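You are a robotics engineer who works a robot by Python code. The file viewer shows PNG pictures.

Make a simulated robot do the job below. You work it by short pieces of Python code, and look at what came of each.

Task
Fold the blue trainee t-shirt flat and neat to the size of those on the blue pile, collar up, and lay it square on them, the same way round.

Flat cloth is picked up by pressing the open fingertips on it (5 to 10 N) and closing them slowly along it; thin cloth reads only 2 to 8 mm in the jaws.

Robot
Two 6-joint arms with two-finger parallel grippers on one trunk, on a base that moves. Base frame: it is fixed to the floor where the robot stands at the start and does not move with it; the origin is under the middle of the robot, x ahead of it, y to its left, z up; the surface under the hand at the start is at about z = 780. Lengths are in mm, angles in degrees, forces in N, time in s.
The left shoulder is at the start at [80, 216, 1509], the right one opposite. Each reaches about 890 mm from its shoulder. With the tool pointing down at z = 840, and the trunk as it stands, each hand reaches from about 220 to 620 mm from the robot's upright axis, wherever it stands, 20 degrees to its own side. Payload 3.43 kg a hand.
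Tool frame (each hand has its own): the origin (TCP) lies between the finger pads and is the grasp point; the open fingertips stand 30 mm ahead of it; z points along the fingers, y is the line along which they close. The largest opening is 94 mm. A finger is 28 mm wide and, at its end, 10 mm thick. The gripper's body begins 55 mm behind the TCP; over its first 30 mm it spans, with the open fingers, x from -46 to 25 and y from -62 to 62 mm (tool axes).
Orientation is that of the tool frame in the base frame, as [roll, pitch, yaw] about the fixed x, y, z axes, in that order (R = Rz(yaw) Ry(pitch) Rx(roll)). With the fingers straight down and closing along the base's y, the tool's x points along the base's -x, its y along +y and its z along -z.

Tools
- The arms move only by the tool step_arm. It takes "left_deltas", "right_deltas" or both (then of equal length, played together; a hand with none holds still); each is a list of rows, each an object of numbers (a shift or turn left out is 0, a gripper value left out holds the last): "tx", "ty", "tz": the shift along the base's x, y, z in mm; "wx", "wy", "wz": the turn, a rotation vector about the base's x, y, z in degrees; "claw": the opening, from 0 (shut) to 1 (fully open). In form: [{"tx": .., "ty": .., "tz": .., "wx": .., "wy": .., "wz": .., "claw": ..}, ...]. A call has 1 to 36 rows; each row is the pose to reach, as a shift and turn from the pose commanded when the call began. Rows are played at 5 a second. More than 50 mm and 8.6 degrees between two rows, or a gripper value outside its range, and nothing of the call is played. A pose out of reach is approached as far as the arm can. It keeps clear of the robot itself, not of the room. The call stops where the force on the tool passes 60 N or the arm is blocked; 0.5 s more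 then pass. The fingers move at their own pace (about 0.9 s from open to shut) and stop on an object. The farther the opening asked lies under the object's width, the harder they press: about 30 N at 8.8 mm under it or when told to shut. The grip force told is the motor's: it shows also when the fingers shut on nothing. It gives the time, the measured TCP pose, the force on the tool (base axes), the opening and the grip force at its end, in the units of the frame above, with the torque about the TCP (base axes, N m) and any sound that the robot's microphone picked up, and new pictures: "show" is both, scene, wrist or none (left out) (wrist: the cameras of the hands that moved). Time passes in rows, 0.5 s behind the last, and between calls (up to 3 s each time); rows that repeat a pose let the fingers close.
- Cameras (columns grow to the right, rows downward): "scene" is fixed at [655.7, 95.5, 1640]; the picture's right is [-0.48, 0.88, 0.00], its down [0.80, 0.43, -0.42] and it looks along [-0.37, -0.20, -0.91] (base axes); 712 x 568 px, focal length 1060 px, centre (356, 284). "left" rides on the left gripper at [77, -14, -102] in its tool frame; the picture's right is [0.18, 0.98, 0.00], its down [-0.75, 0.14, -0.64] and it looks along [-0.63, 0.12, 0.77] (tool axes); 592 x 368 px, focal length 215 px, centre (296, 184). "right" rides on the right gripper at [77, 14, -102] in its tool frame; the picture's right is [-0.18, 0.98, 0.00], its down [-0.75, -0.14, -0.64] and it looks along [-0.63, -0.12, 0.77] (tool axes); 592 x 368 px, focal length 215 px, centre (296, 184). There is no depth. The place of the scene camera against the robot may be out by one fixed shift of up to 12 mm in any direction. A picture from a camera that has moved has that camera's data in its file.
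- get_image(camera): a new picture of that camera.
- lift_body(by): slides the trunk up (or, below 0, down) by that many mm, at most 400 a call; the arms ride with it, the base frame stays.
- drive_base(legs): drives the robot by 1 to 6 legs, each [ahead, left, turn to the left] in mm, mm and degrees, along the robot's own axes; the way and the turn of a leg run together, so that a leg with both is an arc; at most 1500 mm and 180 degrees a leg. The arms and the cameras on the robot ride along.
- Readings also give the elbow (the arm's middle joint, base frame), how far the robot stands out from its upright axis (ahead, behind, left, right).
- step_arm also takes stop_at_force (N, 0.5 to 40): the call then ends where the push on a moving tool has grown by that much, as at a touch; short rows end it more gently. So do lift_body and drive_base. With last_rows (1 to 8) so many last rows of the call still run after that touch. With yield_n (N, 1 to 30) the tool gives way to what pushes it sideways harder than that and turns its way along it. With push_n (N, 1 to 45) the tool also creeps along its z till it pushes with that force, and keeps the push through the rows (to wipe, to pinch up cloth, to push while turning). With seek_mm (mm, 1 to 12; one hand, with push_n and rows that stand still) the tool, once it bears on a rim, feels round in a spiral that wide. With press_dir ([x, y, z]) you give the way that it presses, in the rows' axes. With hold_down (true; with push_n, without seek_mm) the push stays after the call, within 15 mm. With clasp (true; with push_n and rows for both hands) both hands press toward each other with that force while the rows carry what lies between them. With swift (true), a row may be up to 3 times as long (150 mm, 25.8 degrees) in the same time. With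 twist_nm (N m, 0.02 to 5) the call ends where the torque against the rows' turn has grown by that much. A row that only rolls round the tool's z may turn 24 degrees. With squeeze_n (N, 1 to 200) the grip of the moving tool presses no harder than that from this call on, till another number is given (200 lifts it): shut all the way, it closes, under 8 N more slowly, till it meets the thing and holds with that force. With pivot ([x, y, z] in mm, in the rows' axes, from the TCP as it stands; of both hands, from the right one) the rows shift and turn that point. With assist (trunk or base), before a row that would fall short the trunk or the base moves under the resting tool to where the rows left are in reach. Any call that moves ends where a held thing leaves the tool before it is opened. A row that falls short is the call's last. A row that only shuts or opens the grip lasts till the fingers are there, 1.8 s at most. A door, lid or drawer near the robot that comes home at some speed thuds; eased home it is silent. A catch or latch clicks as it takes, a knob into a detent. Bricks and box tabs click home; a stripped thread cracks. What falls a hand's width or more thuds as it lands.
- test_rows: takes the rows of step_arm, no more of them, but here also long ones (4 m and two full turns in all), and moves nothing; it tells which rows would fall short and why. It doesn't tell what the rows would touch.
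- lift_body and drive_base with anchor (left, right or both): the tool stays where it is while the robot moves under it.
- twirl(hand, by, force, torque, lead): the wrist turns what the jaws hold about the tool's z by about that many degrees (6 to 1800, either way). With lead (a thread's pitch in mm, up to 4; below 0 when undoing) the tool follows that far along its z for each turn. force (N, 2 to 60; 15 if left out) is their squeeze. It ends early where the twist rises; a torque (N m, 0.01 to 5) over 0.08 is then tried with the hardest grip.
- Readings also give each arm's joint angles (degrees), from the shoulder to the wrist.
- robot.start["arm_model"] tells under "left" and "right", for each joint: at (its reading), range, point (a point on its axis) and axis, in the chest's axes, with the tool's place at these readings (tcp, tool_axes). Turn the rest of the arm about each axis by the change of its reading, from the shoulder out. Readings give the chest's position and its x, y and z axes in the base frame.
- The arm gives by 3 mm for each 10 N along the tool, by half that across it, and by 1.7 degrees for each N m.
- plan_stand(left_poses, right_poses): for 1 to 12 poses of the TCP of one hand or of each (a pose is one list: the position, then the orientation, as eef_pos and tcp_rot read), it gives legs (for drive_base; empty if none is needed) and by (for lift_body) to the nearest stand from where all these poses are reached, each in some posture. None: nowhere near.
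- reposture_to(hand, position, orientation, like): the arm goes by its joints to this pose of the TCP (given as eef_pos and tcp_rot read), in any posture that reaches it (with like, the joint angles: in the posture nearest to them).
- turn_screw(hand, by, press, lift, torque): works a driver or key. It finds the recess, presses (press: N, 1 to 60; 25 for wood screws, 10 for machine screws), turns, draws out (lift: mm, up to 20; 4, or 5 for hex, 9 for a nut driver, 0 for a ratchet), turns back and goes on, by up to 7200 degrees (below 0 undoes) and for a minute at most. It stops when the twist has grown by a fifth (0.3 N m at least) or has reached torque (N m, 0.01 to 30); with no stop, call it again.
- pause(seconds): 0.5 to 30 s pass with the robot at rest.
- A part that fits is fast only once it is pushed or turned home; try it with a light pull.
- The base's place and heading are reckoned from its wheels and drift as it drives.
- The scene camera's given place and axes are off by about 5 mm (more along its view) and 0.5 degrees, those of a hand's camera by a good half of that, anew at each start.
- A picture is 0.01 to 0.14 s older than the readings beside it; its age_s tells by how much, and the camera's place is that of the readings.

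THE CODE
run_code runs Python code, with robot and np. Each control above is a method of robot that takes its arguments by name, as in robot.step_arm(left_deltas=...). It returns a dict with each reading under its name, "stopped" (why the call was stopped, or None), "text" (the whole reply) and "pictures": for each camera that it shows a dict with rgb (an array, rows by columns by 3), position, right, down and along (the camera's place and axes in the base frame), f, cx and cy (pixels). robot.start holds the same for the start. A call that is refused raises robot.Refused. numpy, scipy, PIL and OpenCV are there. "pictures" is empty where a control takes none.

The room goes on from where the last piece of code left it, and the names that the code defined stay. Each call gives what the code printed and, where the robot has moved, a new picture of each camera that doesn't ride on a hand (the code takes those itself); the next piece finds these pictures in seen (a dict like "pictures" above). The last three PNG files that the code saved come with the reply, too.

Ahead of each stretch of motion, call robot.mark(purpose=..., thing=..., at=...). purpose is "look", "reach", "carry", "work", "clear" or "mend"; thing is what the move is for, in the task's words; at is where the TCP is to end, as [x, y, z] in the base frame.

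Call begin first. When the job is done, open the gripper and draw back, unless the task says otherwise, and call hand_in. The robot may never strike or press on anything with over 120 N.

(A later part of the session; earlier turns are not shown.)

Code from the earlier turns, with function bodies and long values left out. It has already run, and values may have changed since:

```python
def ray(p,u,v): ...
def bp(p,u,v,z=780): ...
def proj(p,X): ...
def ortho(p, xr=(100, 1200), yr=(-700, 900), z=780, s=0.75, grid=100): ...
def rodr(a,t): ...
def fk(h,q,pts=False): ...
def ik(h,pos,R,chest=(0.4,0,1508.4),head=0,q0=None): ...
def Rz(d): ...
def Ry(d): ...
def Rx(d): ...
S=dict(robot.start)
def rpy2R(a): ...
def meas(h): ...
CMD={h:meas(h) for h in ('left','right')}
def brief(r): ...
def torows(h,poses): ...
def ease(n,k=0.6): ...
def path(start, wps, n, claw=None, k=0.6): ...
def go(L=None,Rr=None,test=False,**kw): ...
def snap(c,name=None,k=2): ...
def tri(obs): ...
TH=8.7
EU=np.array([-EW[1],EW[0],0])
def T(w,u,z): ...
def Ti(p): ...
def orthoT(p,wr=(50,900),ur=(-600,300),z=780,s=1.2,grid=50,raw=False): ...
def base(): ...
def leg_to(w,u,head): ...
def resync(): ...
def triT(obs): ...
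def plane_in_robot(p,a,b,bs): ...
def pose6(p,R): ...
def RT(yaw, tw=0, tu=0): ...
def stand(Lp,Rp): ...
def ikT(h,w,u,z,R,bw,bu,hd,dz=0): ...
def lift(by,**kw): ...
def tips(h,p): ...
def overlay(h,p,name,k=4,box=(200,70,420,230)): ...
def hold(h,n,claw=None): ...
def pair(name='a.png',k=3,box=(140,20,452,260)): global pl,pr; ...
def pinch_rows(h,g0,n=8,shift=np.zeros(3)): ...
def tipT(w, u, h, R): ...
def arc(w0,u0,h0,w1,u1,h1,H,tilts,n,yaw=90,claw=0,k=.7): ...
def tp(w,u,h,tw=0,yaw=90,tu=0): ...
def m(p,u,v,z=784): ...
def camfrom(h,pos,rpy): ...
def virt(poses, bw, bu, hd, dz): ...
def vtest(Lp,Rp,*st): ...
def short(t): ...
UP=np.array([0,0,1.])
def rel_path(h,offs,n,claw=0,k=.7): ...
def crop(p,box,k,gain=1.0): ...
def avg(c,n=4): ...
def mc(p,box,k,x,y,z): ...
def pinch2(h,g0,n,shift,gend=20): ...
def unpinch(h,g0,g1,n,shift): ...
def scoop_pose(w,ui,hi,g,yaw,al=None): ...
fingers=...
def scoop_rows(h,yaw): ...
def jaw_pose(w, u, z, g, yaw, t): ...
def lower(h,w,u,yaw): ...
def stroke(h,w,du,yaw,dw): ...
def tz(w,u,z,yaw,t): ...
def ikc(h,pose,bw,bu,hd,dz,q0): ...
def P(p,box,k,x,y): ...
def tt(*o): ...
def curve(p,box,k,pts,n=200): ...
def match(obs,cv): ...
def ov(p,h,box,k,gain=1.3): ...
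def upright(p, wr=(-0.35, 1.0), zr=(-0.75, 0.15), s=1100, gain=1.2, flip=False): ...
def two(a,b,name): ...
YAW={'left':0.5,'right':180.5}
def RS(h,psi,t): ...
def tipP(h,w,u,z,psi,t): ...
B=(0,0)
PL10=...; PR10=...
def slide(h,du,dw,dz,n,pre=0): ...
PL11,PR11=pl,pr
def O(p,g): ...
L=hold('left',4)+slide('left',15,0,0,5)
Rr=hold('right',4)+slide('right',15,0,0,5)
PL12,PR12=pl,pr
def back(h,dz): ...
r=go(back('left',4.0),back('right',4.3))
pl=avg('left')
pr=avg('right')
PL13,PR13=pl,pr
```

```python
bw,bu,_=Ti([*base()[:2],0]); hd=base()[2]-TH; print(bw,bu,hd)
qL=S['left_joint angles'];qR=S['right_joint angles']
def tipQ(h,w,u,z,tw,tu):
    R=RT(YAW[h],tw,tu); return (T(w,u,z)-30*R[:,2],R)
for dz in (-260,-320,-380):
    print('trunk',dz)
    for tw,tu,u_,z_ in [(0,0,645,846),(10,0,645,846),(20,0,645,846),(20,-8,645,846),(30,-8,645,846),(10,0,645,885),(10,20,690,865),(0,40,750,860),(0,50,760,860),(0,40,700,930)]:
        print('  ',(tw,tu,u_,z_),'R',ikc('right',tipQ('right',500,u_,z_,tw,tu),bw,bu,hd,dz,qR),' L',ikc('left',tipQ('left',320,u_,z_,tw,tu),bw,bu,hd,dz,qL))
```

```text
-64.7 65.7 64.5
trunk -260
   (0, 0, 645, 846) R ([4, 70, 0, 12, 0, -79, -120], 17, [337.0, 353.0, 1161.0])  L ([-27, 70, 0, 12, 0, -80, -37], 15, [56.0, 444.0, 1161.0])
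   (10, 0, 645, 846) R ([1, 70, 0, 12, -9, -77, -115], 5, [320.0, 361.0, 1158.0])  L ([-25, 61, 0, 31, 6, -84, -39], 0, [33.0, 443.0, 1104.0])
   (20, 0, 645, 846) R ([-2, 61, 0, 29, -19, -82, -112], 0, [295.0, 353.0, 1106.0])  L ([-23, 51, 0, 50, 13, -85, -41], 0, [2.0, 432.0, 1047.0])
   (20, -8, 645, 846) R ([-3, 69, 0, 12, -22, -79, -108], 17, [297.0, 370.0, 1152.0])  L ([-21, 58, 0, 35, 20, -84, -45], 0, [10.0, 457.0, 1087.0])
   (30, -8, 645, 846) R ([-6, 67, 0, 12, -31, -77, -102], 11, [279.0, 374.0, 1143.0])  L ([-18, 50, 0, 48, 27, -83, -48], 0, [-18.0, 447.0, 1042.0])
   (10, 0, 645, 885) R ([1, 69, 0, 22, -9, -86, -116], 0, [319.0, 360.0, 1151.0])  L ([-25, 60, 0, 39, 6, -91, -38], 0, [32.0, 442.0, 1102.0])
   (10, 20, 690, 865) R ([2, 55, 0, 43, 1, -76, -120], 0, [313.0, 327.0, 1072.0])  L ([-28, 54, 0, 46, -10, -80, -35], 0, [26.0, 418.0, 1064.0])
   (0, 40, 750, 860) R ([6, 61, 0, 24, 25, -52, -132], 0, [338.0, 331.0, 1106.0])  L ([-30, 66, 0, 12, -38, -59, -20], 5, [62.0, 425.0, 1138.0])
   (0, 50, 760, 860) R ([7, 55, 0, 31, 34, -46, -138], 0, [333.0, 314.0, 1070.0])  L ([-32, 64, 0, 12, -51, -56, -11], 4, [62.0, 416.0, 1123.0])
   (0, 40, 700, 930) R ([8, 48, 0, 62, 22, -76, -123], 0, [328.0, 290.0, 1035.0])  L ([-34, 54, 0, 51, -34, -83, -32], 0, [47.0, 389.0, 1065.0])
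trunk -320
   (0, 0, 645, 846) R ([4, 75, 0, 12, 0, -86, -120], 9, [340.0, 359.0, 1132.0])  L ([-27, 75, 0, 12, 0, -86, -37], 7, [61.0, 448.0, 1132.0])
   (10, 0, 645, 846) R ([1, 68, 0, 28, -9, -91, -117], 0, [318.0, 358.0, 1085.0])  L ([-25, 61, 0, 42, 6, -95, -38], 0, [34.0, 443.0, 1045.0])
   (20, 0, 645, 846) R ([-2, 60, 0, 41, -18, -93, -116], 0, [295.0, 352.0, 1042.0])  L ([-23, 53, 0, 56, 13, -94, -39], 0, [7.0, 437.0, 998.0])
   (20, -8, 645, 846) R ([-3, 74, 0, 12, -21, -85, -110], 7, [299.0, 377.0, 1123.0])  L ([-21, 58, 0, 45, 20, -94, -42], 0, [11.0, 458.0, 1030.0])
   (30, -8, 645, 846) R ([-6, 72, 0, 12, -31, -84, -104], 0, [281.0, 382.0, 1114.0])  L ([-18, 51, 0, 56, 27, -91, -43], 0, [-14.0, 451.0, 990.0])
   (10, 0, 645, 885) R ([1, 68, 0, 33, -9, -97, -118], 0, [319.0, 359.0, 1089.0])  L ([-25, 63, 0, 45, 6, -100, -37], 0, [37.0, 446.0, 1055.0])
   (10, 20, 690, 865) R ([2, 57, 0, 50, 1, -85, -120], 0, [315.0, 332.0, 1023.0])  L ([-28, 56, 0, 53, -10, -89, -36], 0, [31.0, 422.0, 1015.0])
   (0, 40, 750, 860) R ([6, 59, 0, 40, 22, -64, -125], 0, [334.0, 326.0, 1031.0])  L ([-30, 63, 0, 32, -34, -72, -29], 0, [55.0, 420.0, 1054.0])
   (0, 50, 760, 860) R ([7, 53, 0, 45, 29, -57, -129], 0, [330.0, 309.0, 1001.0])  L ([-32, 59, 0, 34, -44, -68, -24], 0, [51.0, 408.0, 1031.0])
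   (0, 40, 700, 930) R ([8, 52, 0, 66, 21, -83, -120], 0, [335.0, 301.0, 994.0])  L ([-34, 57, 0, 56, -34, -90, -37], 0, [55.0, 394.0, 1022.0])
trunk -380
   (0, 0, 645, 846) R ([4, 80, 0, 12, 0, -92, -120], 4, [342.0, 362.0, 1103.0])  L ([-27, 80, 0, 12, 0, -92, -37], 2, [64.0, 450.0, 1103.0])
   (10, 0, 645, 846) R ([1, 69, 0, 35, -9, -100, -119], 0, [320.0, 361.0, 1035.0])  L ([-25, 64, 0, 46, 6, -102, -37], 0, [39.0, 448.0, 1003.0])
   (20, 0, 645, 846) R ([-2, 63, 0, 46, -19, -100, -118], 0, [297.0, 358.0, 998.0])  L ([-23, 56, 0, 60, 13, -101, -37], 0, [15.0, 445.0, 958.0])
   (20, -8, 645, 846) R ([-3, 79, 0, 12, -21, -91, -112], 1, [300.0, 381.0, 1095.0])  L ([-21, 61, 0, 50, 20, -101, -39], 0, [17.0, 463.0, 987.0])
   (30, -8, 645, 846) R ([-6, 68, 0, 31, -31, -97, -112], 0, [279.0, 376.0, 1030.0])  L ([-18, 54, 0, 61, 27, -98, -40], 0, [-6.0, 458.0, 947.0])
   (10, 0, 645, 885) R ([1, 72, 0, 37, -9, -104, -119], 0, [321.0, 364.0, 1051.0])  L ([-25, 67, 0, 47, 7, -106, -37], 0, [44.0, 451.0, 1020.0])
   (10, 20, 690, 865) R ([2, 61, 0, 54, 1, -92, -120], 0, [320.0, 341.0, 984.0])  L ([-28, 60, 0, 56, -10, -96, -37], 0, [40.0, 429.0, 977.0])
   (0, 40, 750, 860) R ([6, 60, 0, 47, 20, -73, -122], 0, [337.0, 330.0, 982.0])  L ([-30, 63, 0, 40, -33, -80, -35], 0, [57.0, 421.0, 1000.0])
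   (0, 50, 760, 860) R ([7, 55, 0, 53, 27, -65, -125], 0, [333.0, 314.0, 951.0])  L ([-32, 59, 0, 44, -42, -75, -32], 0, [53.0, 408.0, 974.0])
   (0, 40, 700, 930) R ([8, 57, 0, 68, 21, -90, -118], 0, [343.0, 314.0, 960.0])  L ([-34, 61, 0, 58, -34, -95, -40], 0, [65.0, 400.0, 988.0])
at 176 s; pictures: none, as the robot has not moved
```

```python
robot.mark(purpose='mend',thing='blue trainee t-shirt, fold end, to pull it square on the pile',at=[float(x) for x in T(323,640,876)])
TW={'left':5,'right':8}; WP={'left':323,'right':505}
def rows(h,dz1,dz2):
    p,R=CMD[h]; out=[]
    for du,dz in [(-2,0),(-6,0.3),(-11,dz1),(-17,dz1+.2*dz2),(-23,dz1+.5*dz2),(-28,dz1+.8*dz2),(-31,dz1+dz2),(-31.5,dz1+dz2+4),(-30,dz1+dz2+16)]:
        out.append((p+EU*du+UP*dz,R,None))
    out+=path(out[-1][:2],[tipQ(h,WP[h],560,915,TW[h]*.5,5),tipQ(h,WP[h],636,955,TW[h],3)],7,claw=48/94)
    return out
L=rows('left',2.2,1.3); Rr=rows('right',2.1,1.0)
r=go(L,Rr,test=True)
if 'every row' in r['text']:
    go(L,Rr)
    pl=avg('left');pr=avg('right'); PL14,PR14=pl,pr
    lift(-70)
    print(fingers('left'),fingers('right'))
    pl=avg('left');pr=avg('right'); PL15,PR15=pl,pr
    two(crop(PL14,(0,0,592,260),3,1.1),crop(PR14,(0,0,592,260),3,1.6),'a.png')
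    two(crop(pl,(0,0,592,260),3,1.1),crop(pr,(0,0,592,260),3,1.6),'b.png')
```

```text
every row is in reach
t 179.9 stopped: None | base [-73.9, 55.2, 73.2] chest [-72.2, 57.3, 1248.8]
  left [221.7, 674.6, 981.5] [177.3, 4.5, -170.6] F [0.3, 1.2, -1.8] w 47.7 gf 0.1 elb [-14.0, 440.0, 1125.0] q [-27.8, 64.2, 0.0, 43.5, 0.5, -102.5, -35.6]
  right [400.1, 702.1, 981.1] [-177.1, -7.7, 9.2] F [-0.2, 0.0, -0.8] w 48.4 gf 0.1 elb [270.0, 392.0, 1120.0] q [2.4, 63.4, 0.0, 44.8, -5.5, -101.9, -120.3]
  extra {"left joints allow a turn about the tool's z of": [130.0, -200.0], "right joints allow a turn about the tool's z of": [290.0, -50.0], 'stops so far': 1}
t 181.3 stopped: None | base [-73.9, 55.3, 73.2] chest [-72.4, 57.2, 1179.7]
  left [221.0, 674.3, 911.3] [177.3, 4.5, -170.6] F [0.4, 0.9, -0.4] w 47.7 gf 0.0 elb [-14.0, 439.0, 1054.0] q [-27.8, 64.0, 0.0, 43.8, 0.5, -102.5, -35.6]
  right [399.8, 701.5, 912.5] [-177.0, -7.7, 9.2] F [0.5, -0.3, 0.0] w 48.4 gf 0.0 elb [270.0, 391.0, 1050.0] q [2.4, 63.3, 0.0, 45.2, -5.5, -102.1, -120.3]
  extra {'stops so far': 1}
(array([323.2, 610.7, 880.3]), array([322.3, 665.4, 882.9])) (array([505.7, 610.4, 881.6]), array([504.8, 665.7, 884.4]))
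at 181 s; pictures: scene, a.png, b.png
```

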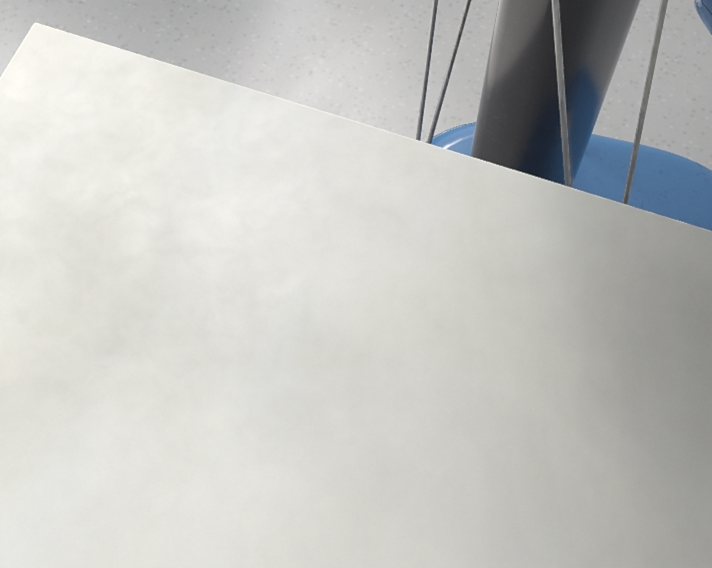

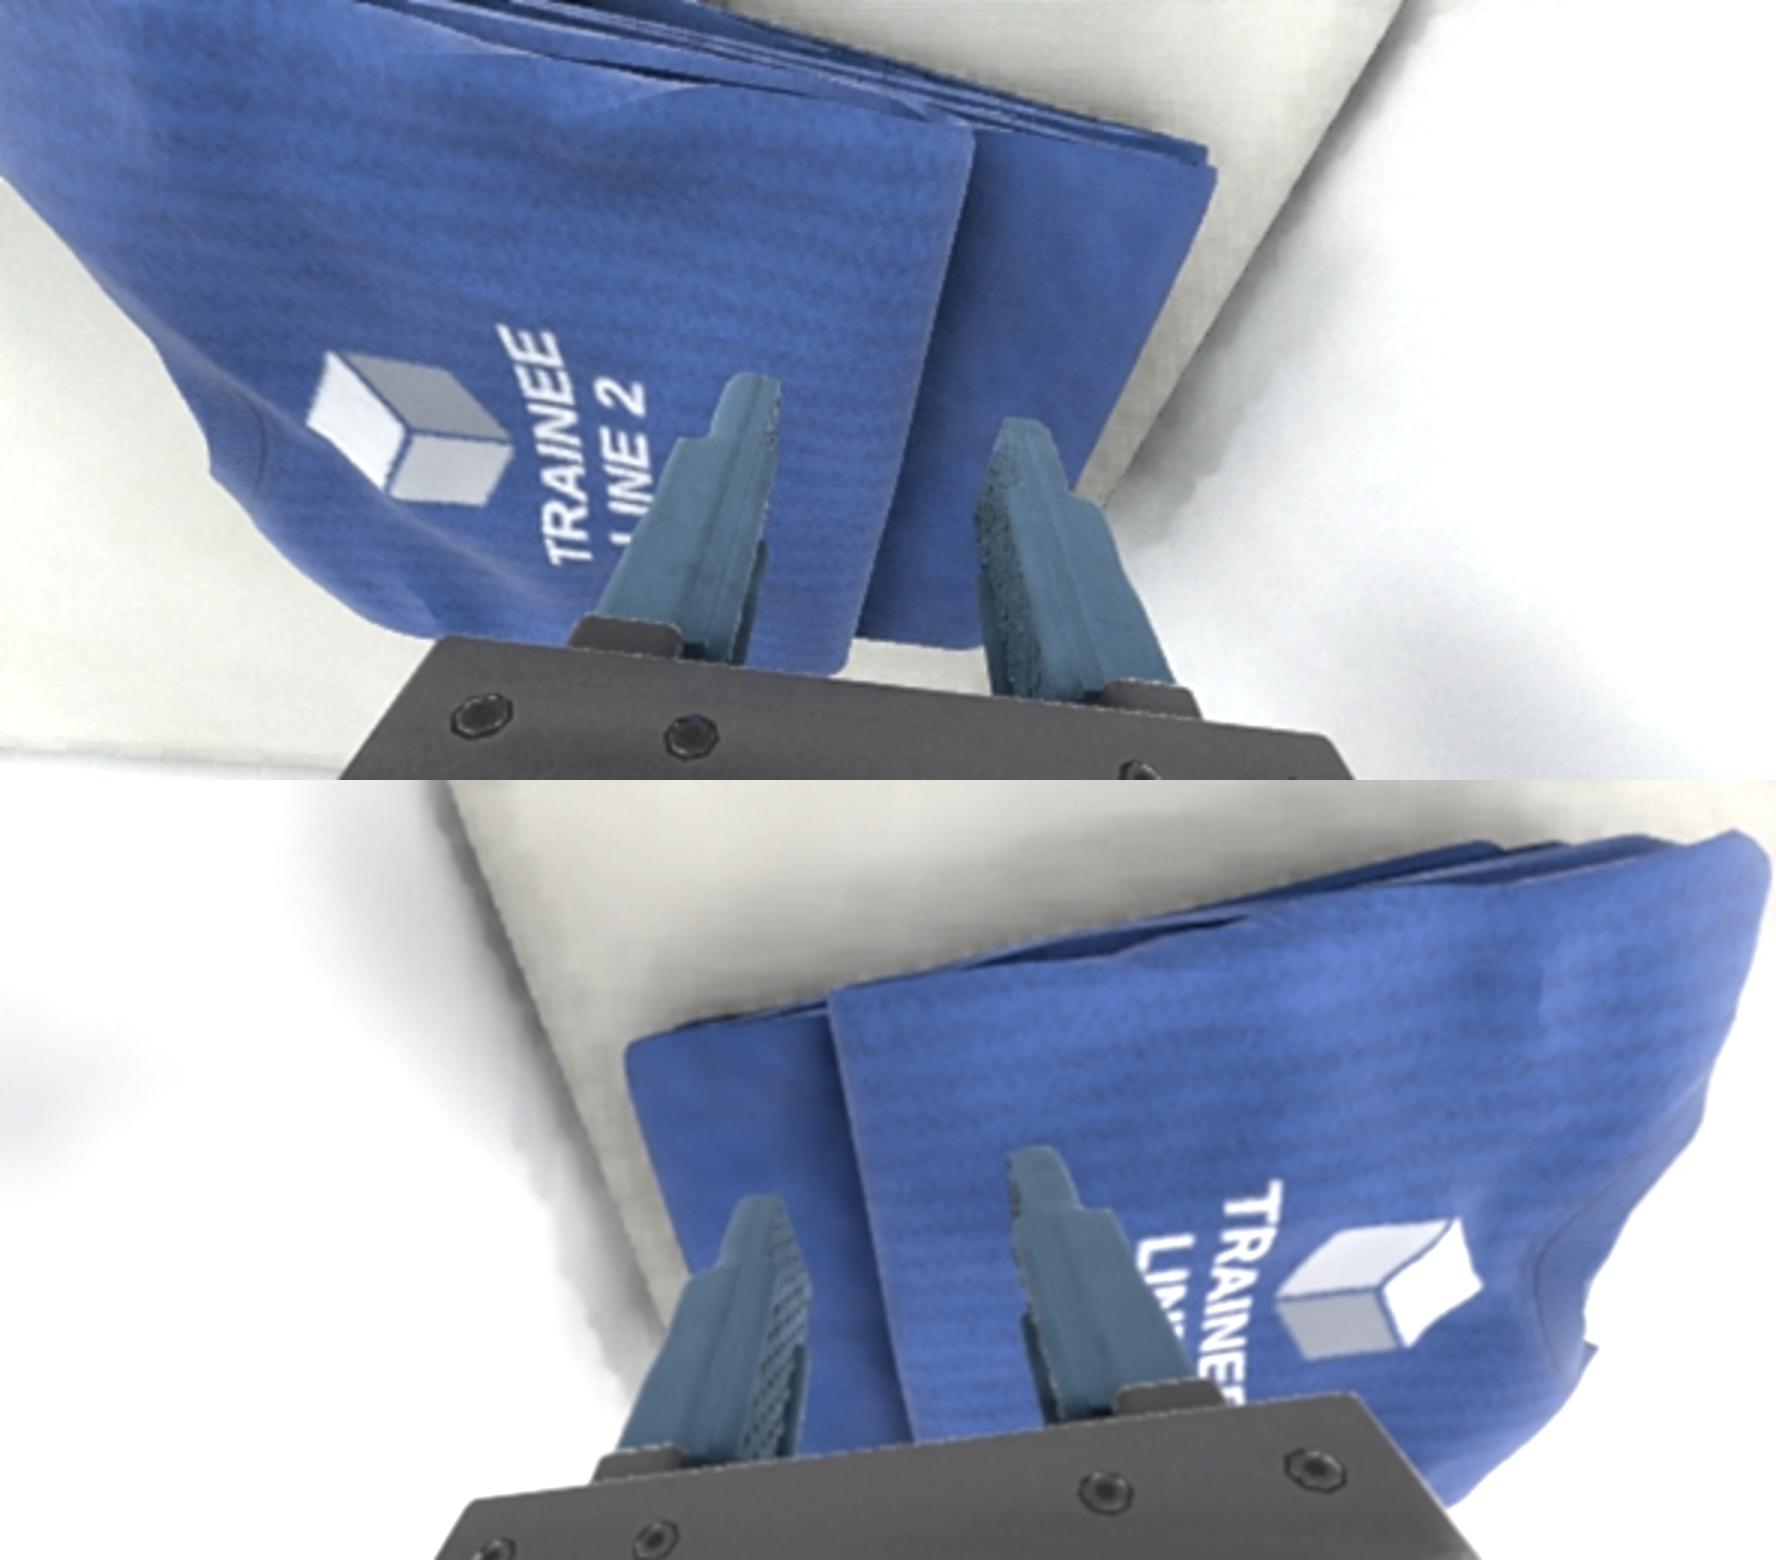

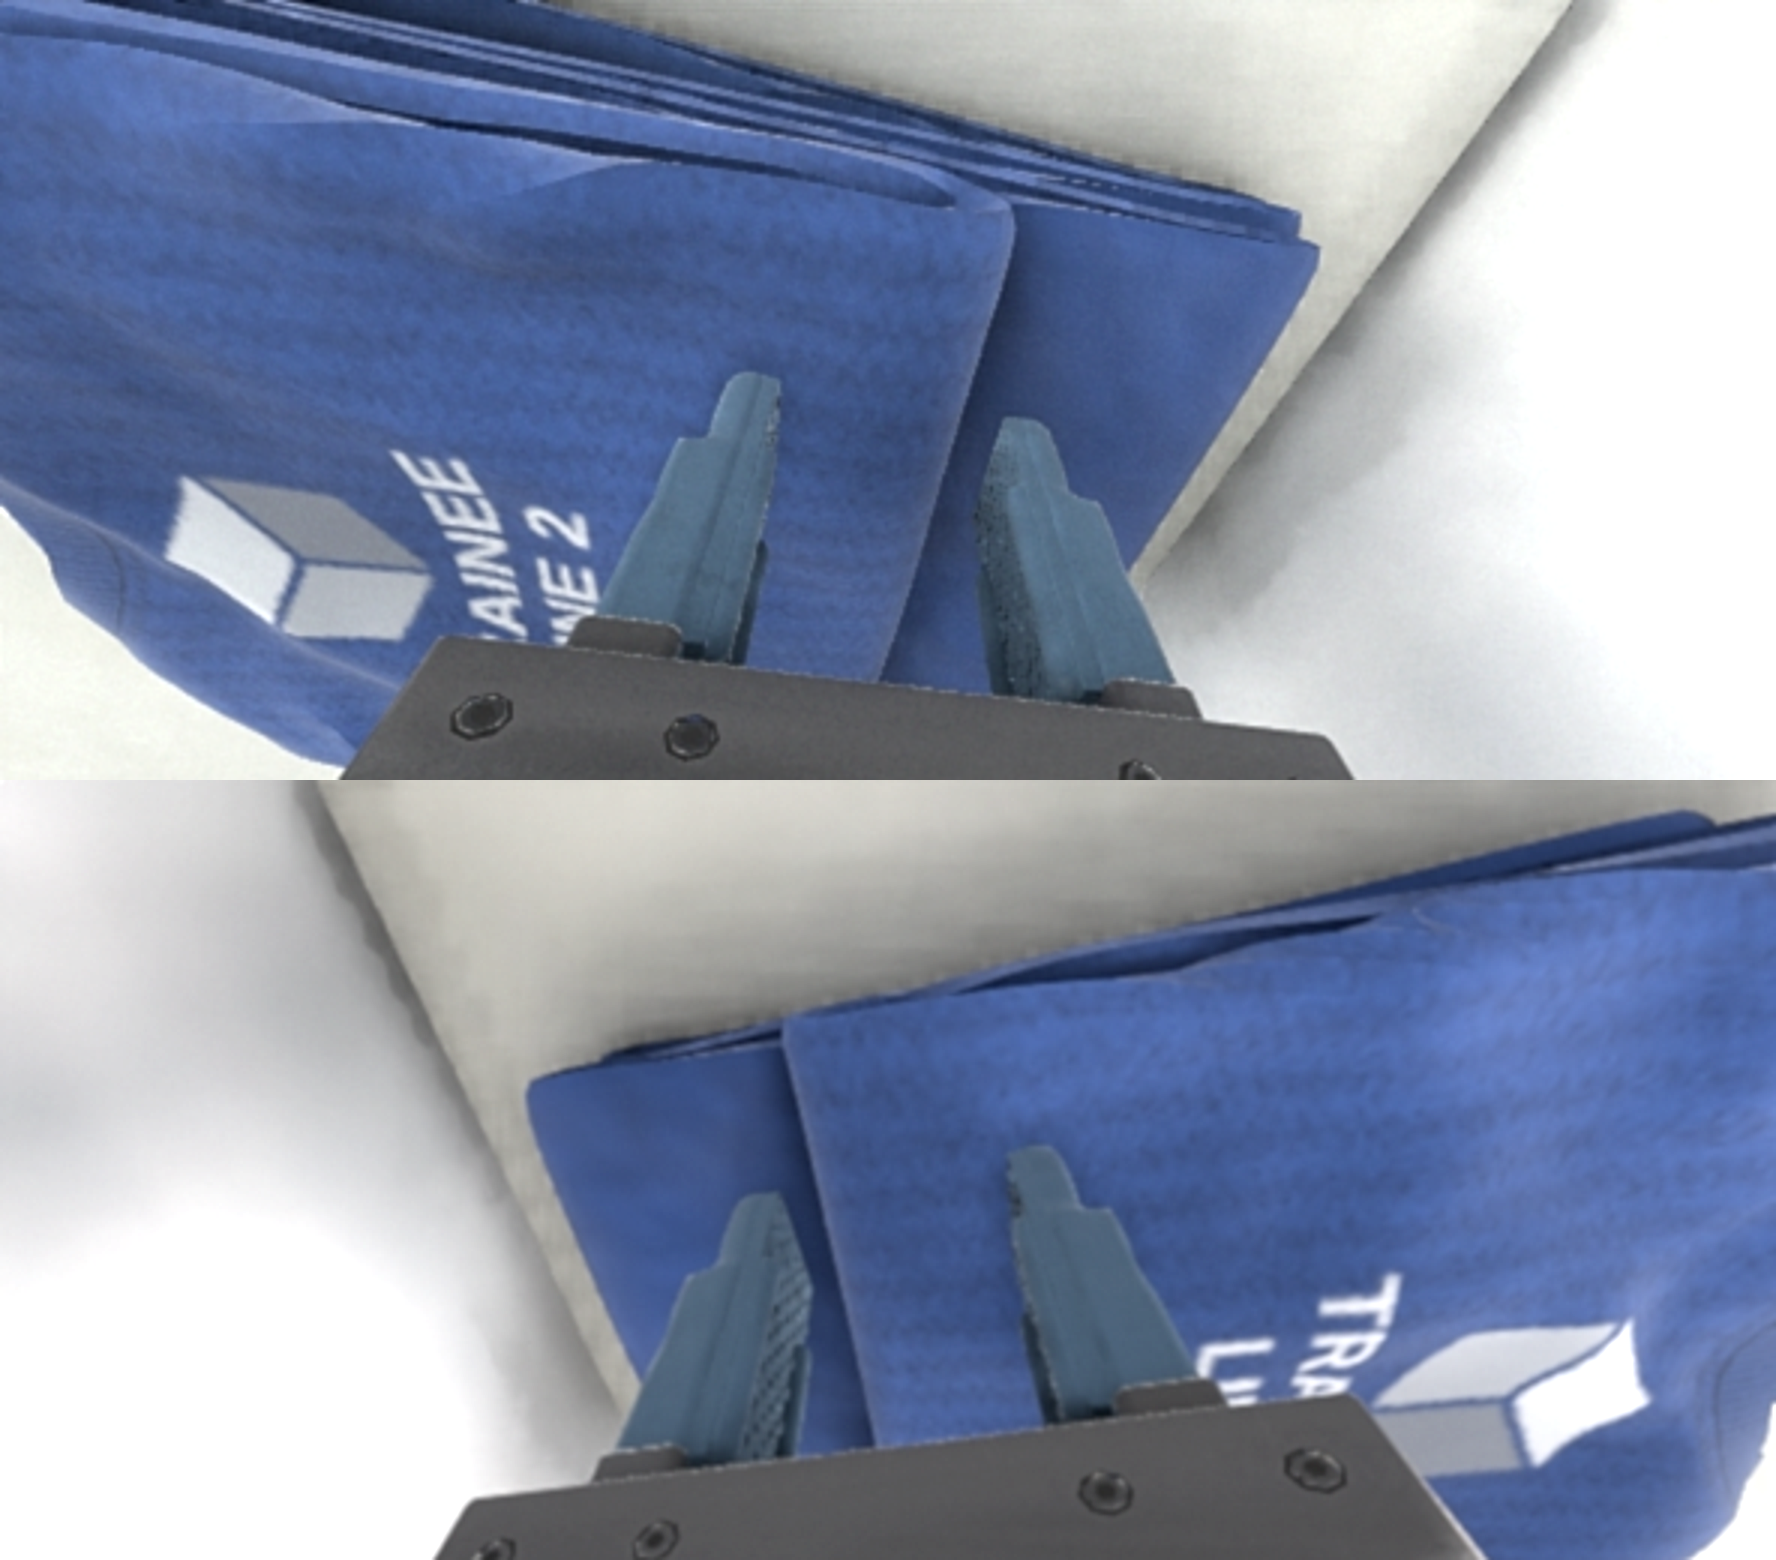

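```python
print('pile corner L',tt(P(PL14,B,3,1217,170),P(PL15,B,3,1320,247)),' R',tt(P(PR14,B,3,625,270),P(PR15,B,3,527,308)))
print('pile L z826',mc(PL14,B,3,1217,175,826),mc(PL15,B,3,1320,255,826),' R',mc(PR14,B,3,625,272,826),mc(PR15,B,3,527,312,826))
print('nose L',tt(P(PL14,B,3,973,130),P(PL15,B,3,1013,215)),' R',tt(P(PR14,B,3,828,215),P(PR15,B,3,782,240)))
for z in (850,858):
    print(z,'L',mc(PL15,B,3,1015,225,z),mc(PL15,B,3,965,400,z),mc(PL15,B,3,883,675,z),'R',mc(PR15,B,3,782,245,z),mc(PR15,B,3,815,410,z),mc(PR15,B,3,873,662,z))
print('logo corner',tt(P(PL14,B,3,513,450),P(PR14,B,3,1277,520)),tt(P(PL15,B,3,432,577),P(PR15,B,3,1370,635)))
print('logo top',tt(P(PL14,B,3,306,427),P(PR14,B,3,1483,505)))
print(Ti(PL15['position']),Ti(PR15['position']))
```

```text
pile corner L (array([274.7, 742.9, 830.2]), [0.1, 0.1])  R (array([542.5, 740.6, 831.5]), [0.1, 0.1])
pile L z826 [276.9 746.  826. ] [277.4 747.5 826. ]  R [541.1 743.5 826. ] [540.8 744.8 826. ]
nose L (array([274.6, 651.3, 860.1]), [0.1, 0.1])  R (array([549.6, 654.6, 853. ]), [0.3, 0.3])
850 L [279.3 655.  850. ] [325.4 656.6 850. ] [459.4 659.7 850. ] R [548.6 655.7 850. ] [505.7 657.3 850. ] [409.8 658.1 850. ]
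858 L [277.1 652.8 858. ] [320.8 654.3 858. ] [448.  657.2 858. ] R [549.3 653.7 858. ] [508.4 655.2 858. ] [417. 656. 858.]
logo corner (array([415.7, 500.5, 859.7]), [0.8, 0.8]) (array([414.3, 501. , 859.6]), [0.9, 0.9])
logo top (array([415.1, 429.3, 863.1]), [0.4, 0.4])
[ 236.2  611.7 1005.8] [ 564.4  613.  1023.1]
at 181 s; pictures: none, as the robot has not moved
```

```python
TW={'left':5,'right':10}
def down(h):
    return path(CMD[h],[tipQ(h,WP[h],649,870,TW[h],0.5),tipQ(h,WP[h],650,849,TW[h],0)],5,claw=34/94)
L=down('left');Rr=down('right')
r=go(L+[tipQ('left',323,650,838,5,0)],Rr+[tipQ('right',505,650,838,10,0)],test=True)
if 'every row' in r['text']:
    go(L,Rr)
    r=go(hold('left',5),hold('right',5),push_n=4)
    print(fingers('left'),fingers('right'))
    pl=avg('left');pr=avg('right'); PL16,PR16=pl,pr
    two(crop(pl,(150,40,446,200),6,1.2),crop(pr,(150,40,446,200),6,1.7),'b.png')
```

```text
every row is in reach
t 182.6 stopped: None | base [-73.9, 55.2, 73.2] chest [-72.8, 56.4, 1179.7]
  left [218.3, 690.3, 880.0] [179.9, 5.3, -170.9] F [0.3, -0.7, 1.3] w 33.7 gf 0.4 elb [-17.0, 453.0, 1078.0] q [-25.8, 68.0, 0.0, 29.6, 3.2, -93.4, -37.7]
  right [395.5, 717.0, 880.0] [179.9, -10.3, 9.2] F [1.0, 1.5, 2.4] w 34.3 gf 0.0 elb [263.0, 407.0, 1091.0] q [0.5, 70.0, 0.0, 24.9, -9.2, -90.4, -117.2]
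  extra {"left joints allow a turn about the tool's z of": [130.0, -210.0], "right joints allow a turn about the tool's z of": [290.0, -50.0], 'stops so far': 1}
t 183.8 stopped: None | base [-73.9, 55.3, 73.2] chest [-72.9, 56.5, 1179.6]
  left [218.5, 690.4, 878.8] [179.9, 5.3, -170.9] F [-0.9, -0.3, 3.0] w 33.7 gf 0.4 elb [-17.0, 453.0, 1079.0] q [-25.8, 68.2, 0.0, 29.1, 3.2, -93.1, -37.7]
  right [395.4, 717.2, 879.6] [179.9, -10.3, 9.2] F [0.9, 1.0, 4.0] w 34.5 gf 0.8 elb [263.0, 407.0, 1091.0] q [0.5, 70.1, 0.0, 24.8, -9.2, -90.3, -117.2]
  extra {'left_mean force': [-0.25, -0.39, 2.61], 'right_mean force': [0.85, 1.02, 3.57], "left joints allow a turn about the tool's z of": [130.0, -210.0], "right joints allow a turn about the tool's z of": [290.0, -50.0], 'stops so far': 1}
  (cmd reset to measured) left
  (cmd reset to measured) right
(array([323.3, 632.6, 848.9]), array([323. , 673.3, 849. ])) (array([504.8, 631.9, 850.1]), array([504.5, 673.4, 850. ]))
at 184 s; pictures: scene, b.png
```

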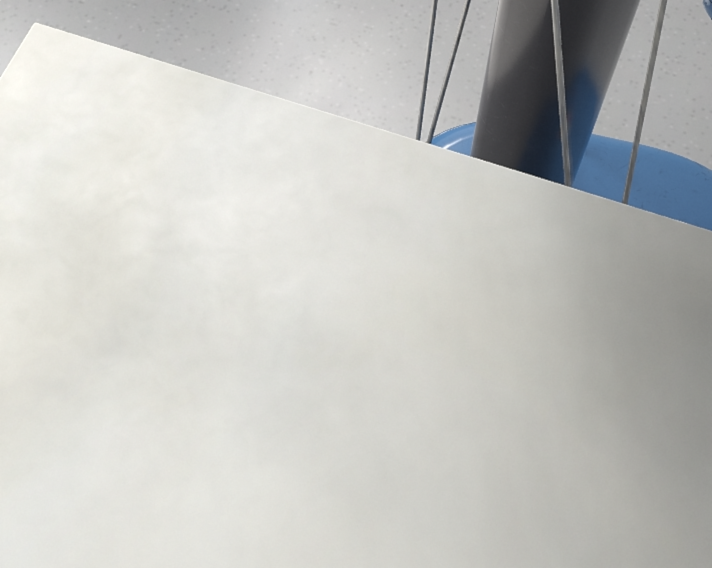

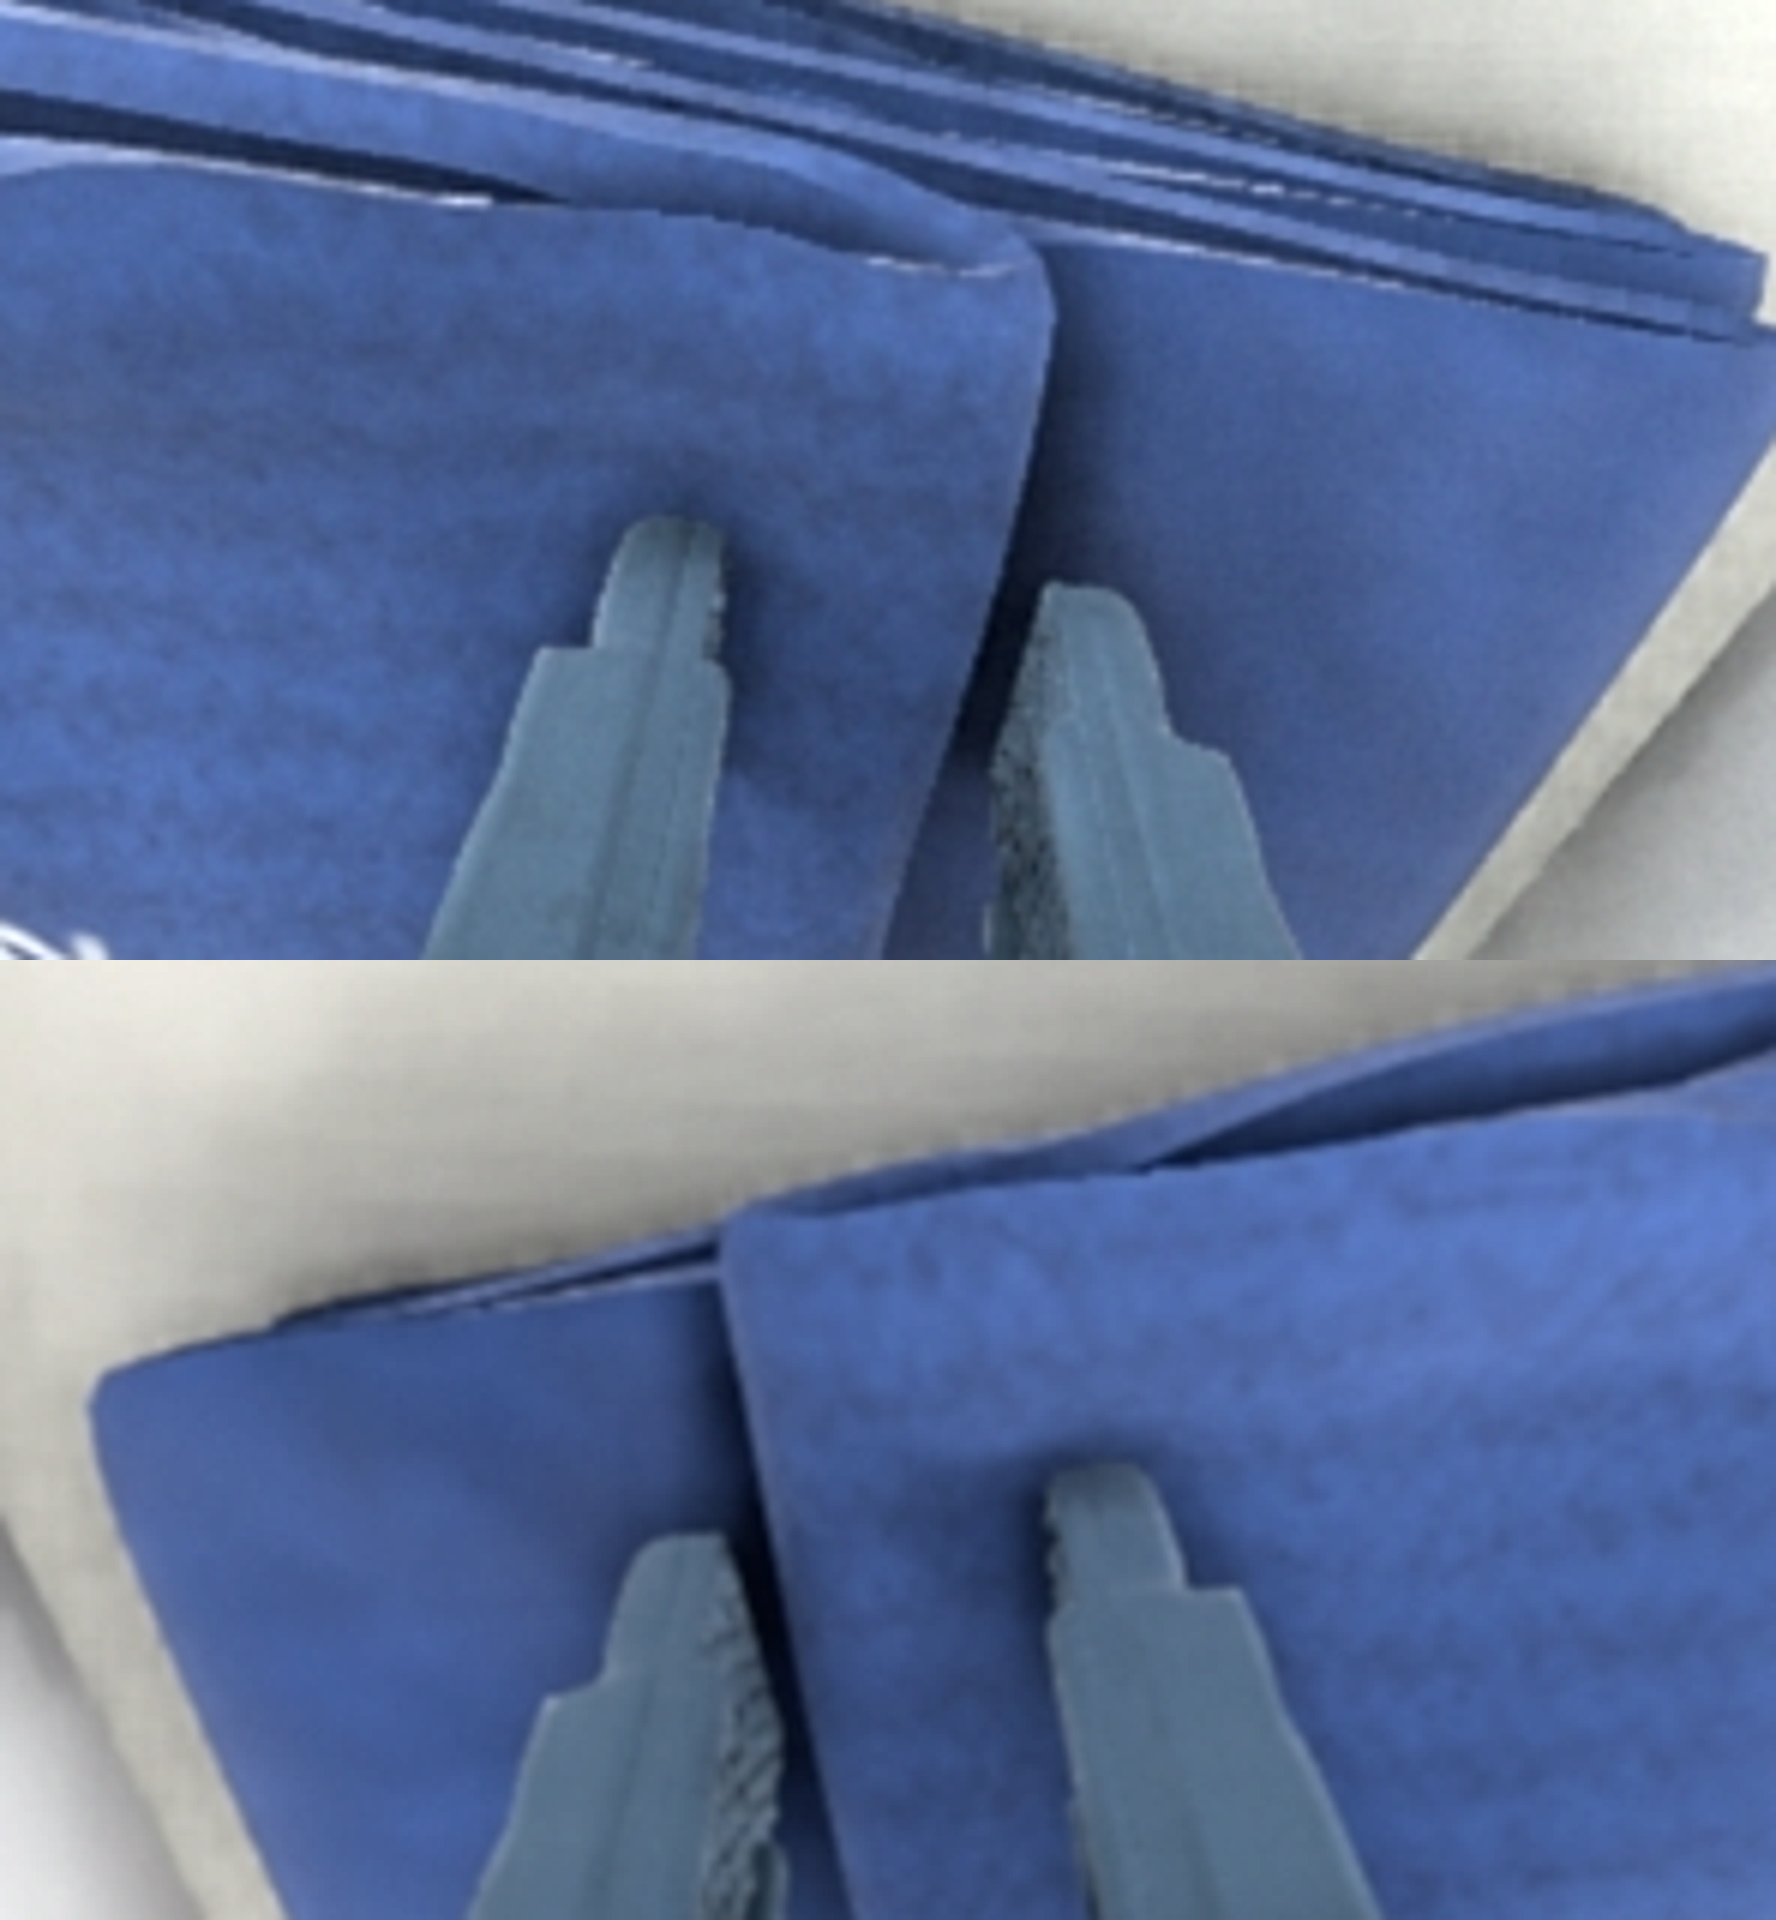

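```python
def closing(h):
    p,R=CMD[h]; out=[]
    for g,du in [(30,-1.2),(26,-2.6),(22,-4.0),(18,-5.4)]:
        out.append((p+EU*du-UP*0.6,R,g/94))
    out+=[(p-EU*8-UP*0.6,R,0.0),(p-EU*9-UP*0.3,R,0.0),(p-EU*9,R,0.0)]
    return out
r=go(closing('left'),closing('right'))
print(fingers('left'),fingers('right'))
pl=avg('left');pr=avg('right'); PL17,PR17=pl,pr
two(crop(pl,(150,40,446,200),6,1.2),crop(pr,(150,40,446,200),6,1.7),'b.png')
```

```text
t 185.5 stopped: None | base [-73.9, 55.3, 73.2] chest [-73.0, 56.6, 1179.6]
  left [219.9, 683.2, 879.8] [179.8, 5.4, -170.7] F [0.8, 2.2, 4.0] w 6.6 gf 22.7 elb [-18.0, 448.0, 1064.0] q [-26.4, 65.7, 0.0, 34.4, 3.1, -95.7, -36.8]
  right [396.1, 709.9, 880.3] [180.0, -10.4, 9.3] F [0.0, 3.9, 4.6] w 2.4 gf 8.6 elb [263.0, 400.0, 1066.0] q [0.7, 65.9, 0.0, 33.6, -9.3, -94.6, -118.2]
  extra {"left joints allow a turn about the tool's z of": [130.0, -210.0], "right joints allow a turn about the tool's z of": [290.0, -50.0], 'stops so far': 1}
(array([323.6, 638.9, 849.9]), array([323.4, 652.5, 850. ])) (array([504.4, 640.7, 850.8]), array([504.3, 650.1, 850.8]))
at 186 s; pictures: scene, b.png
```

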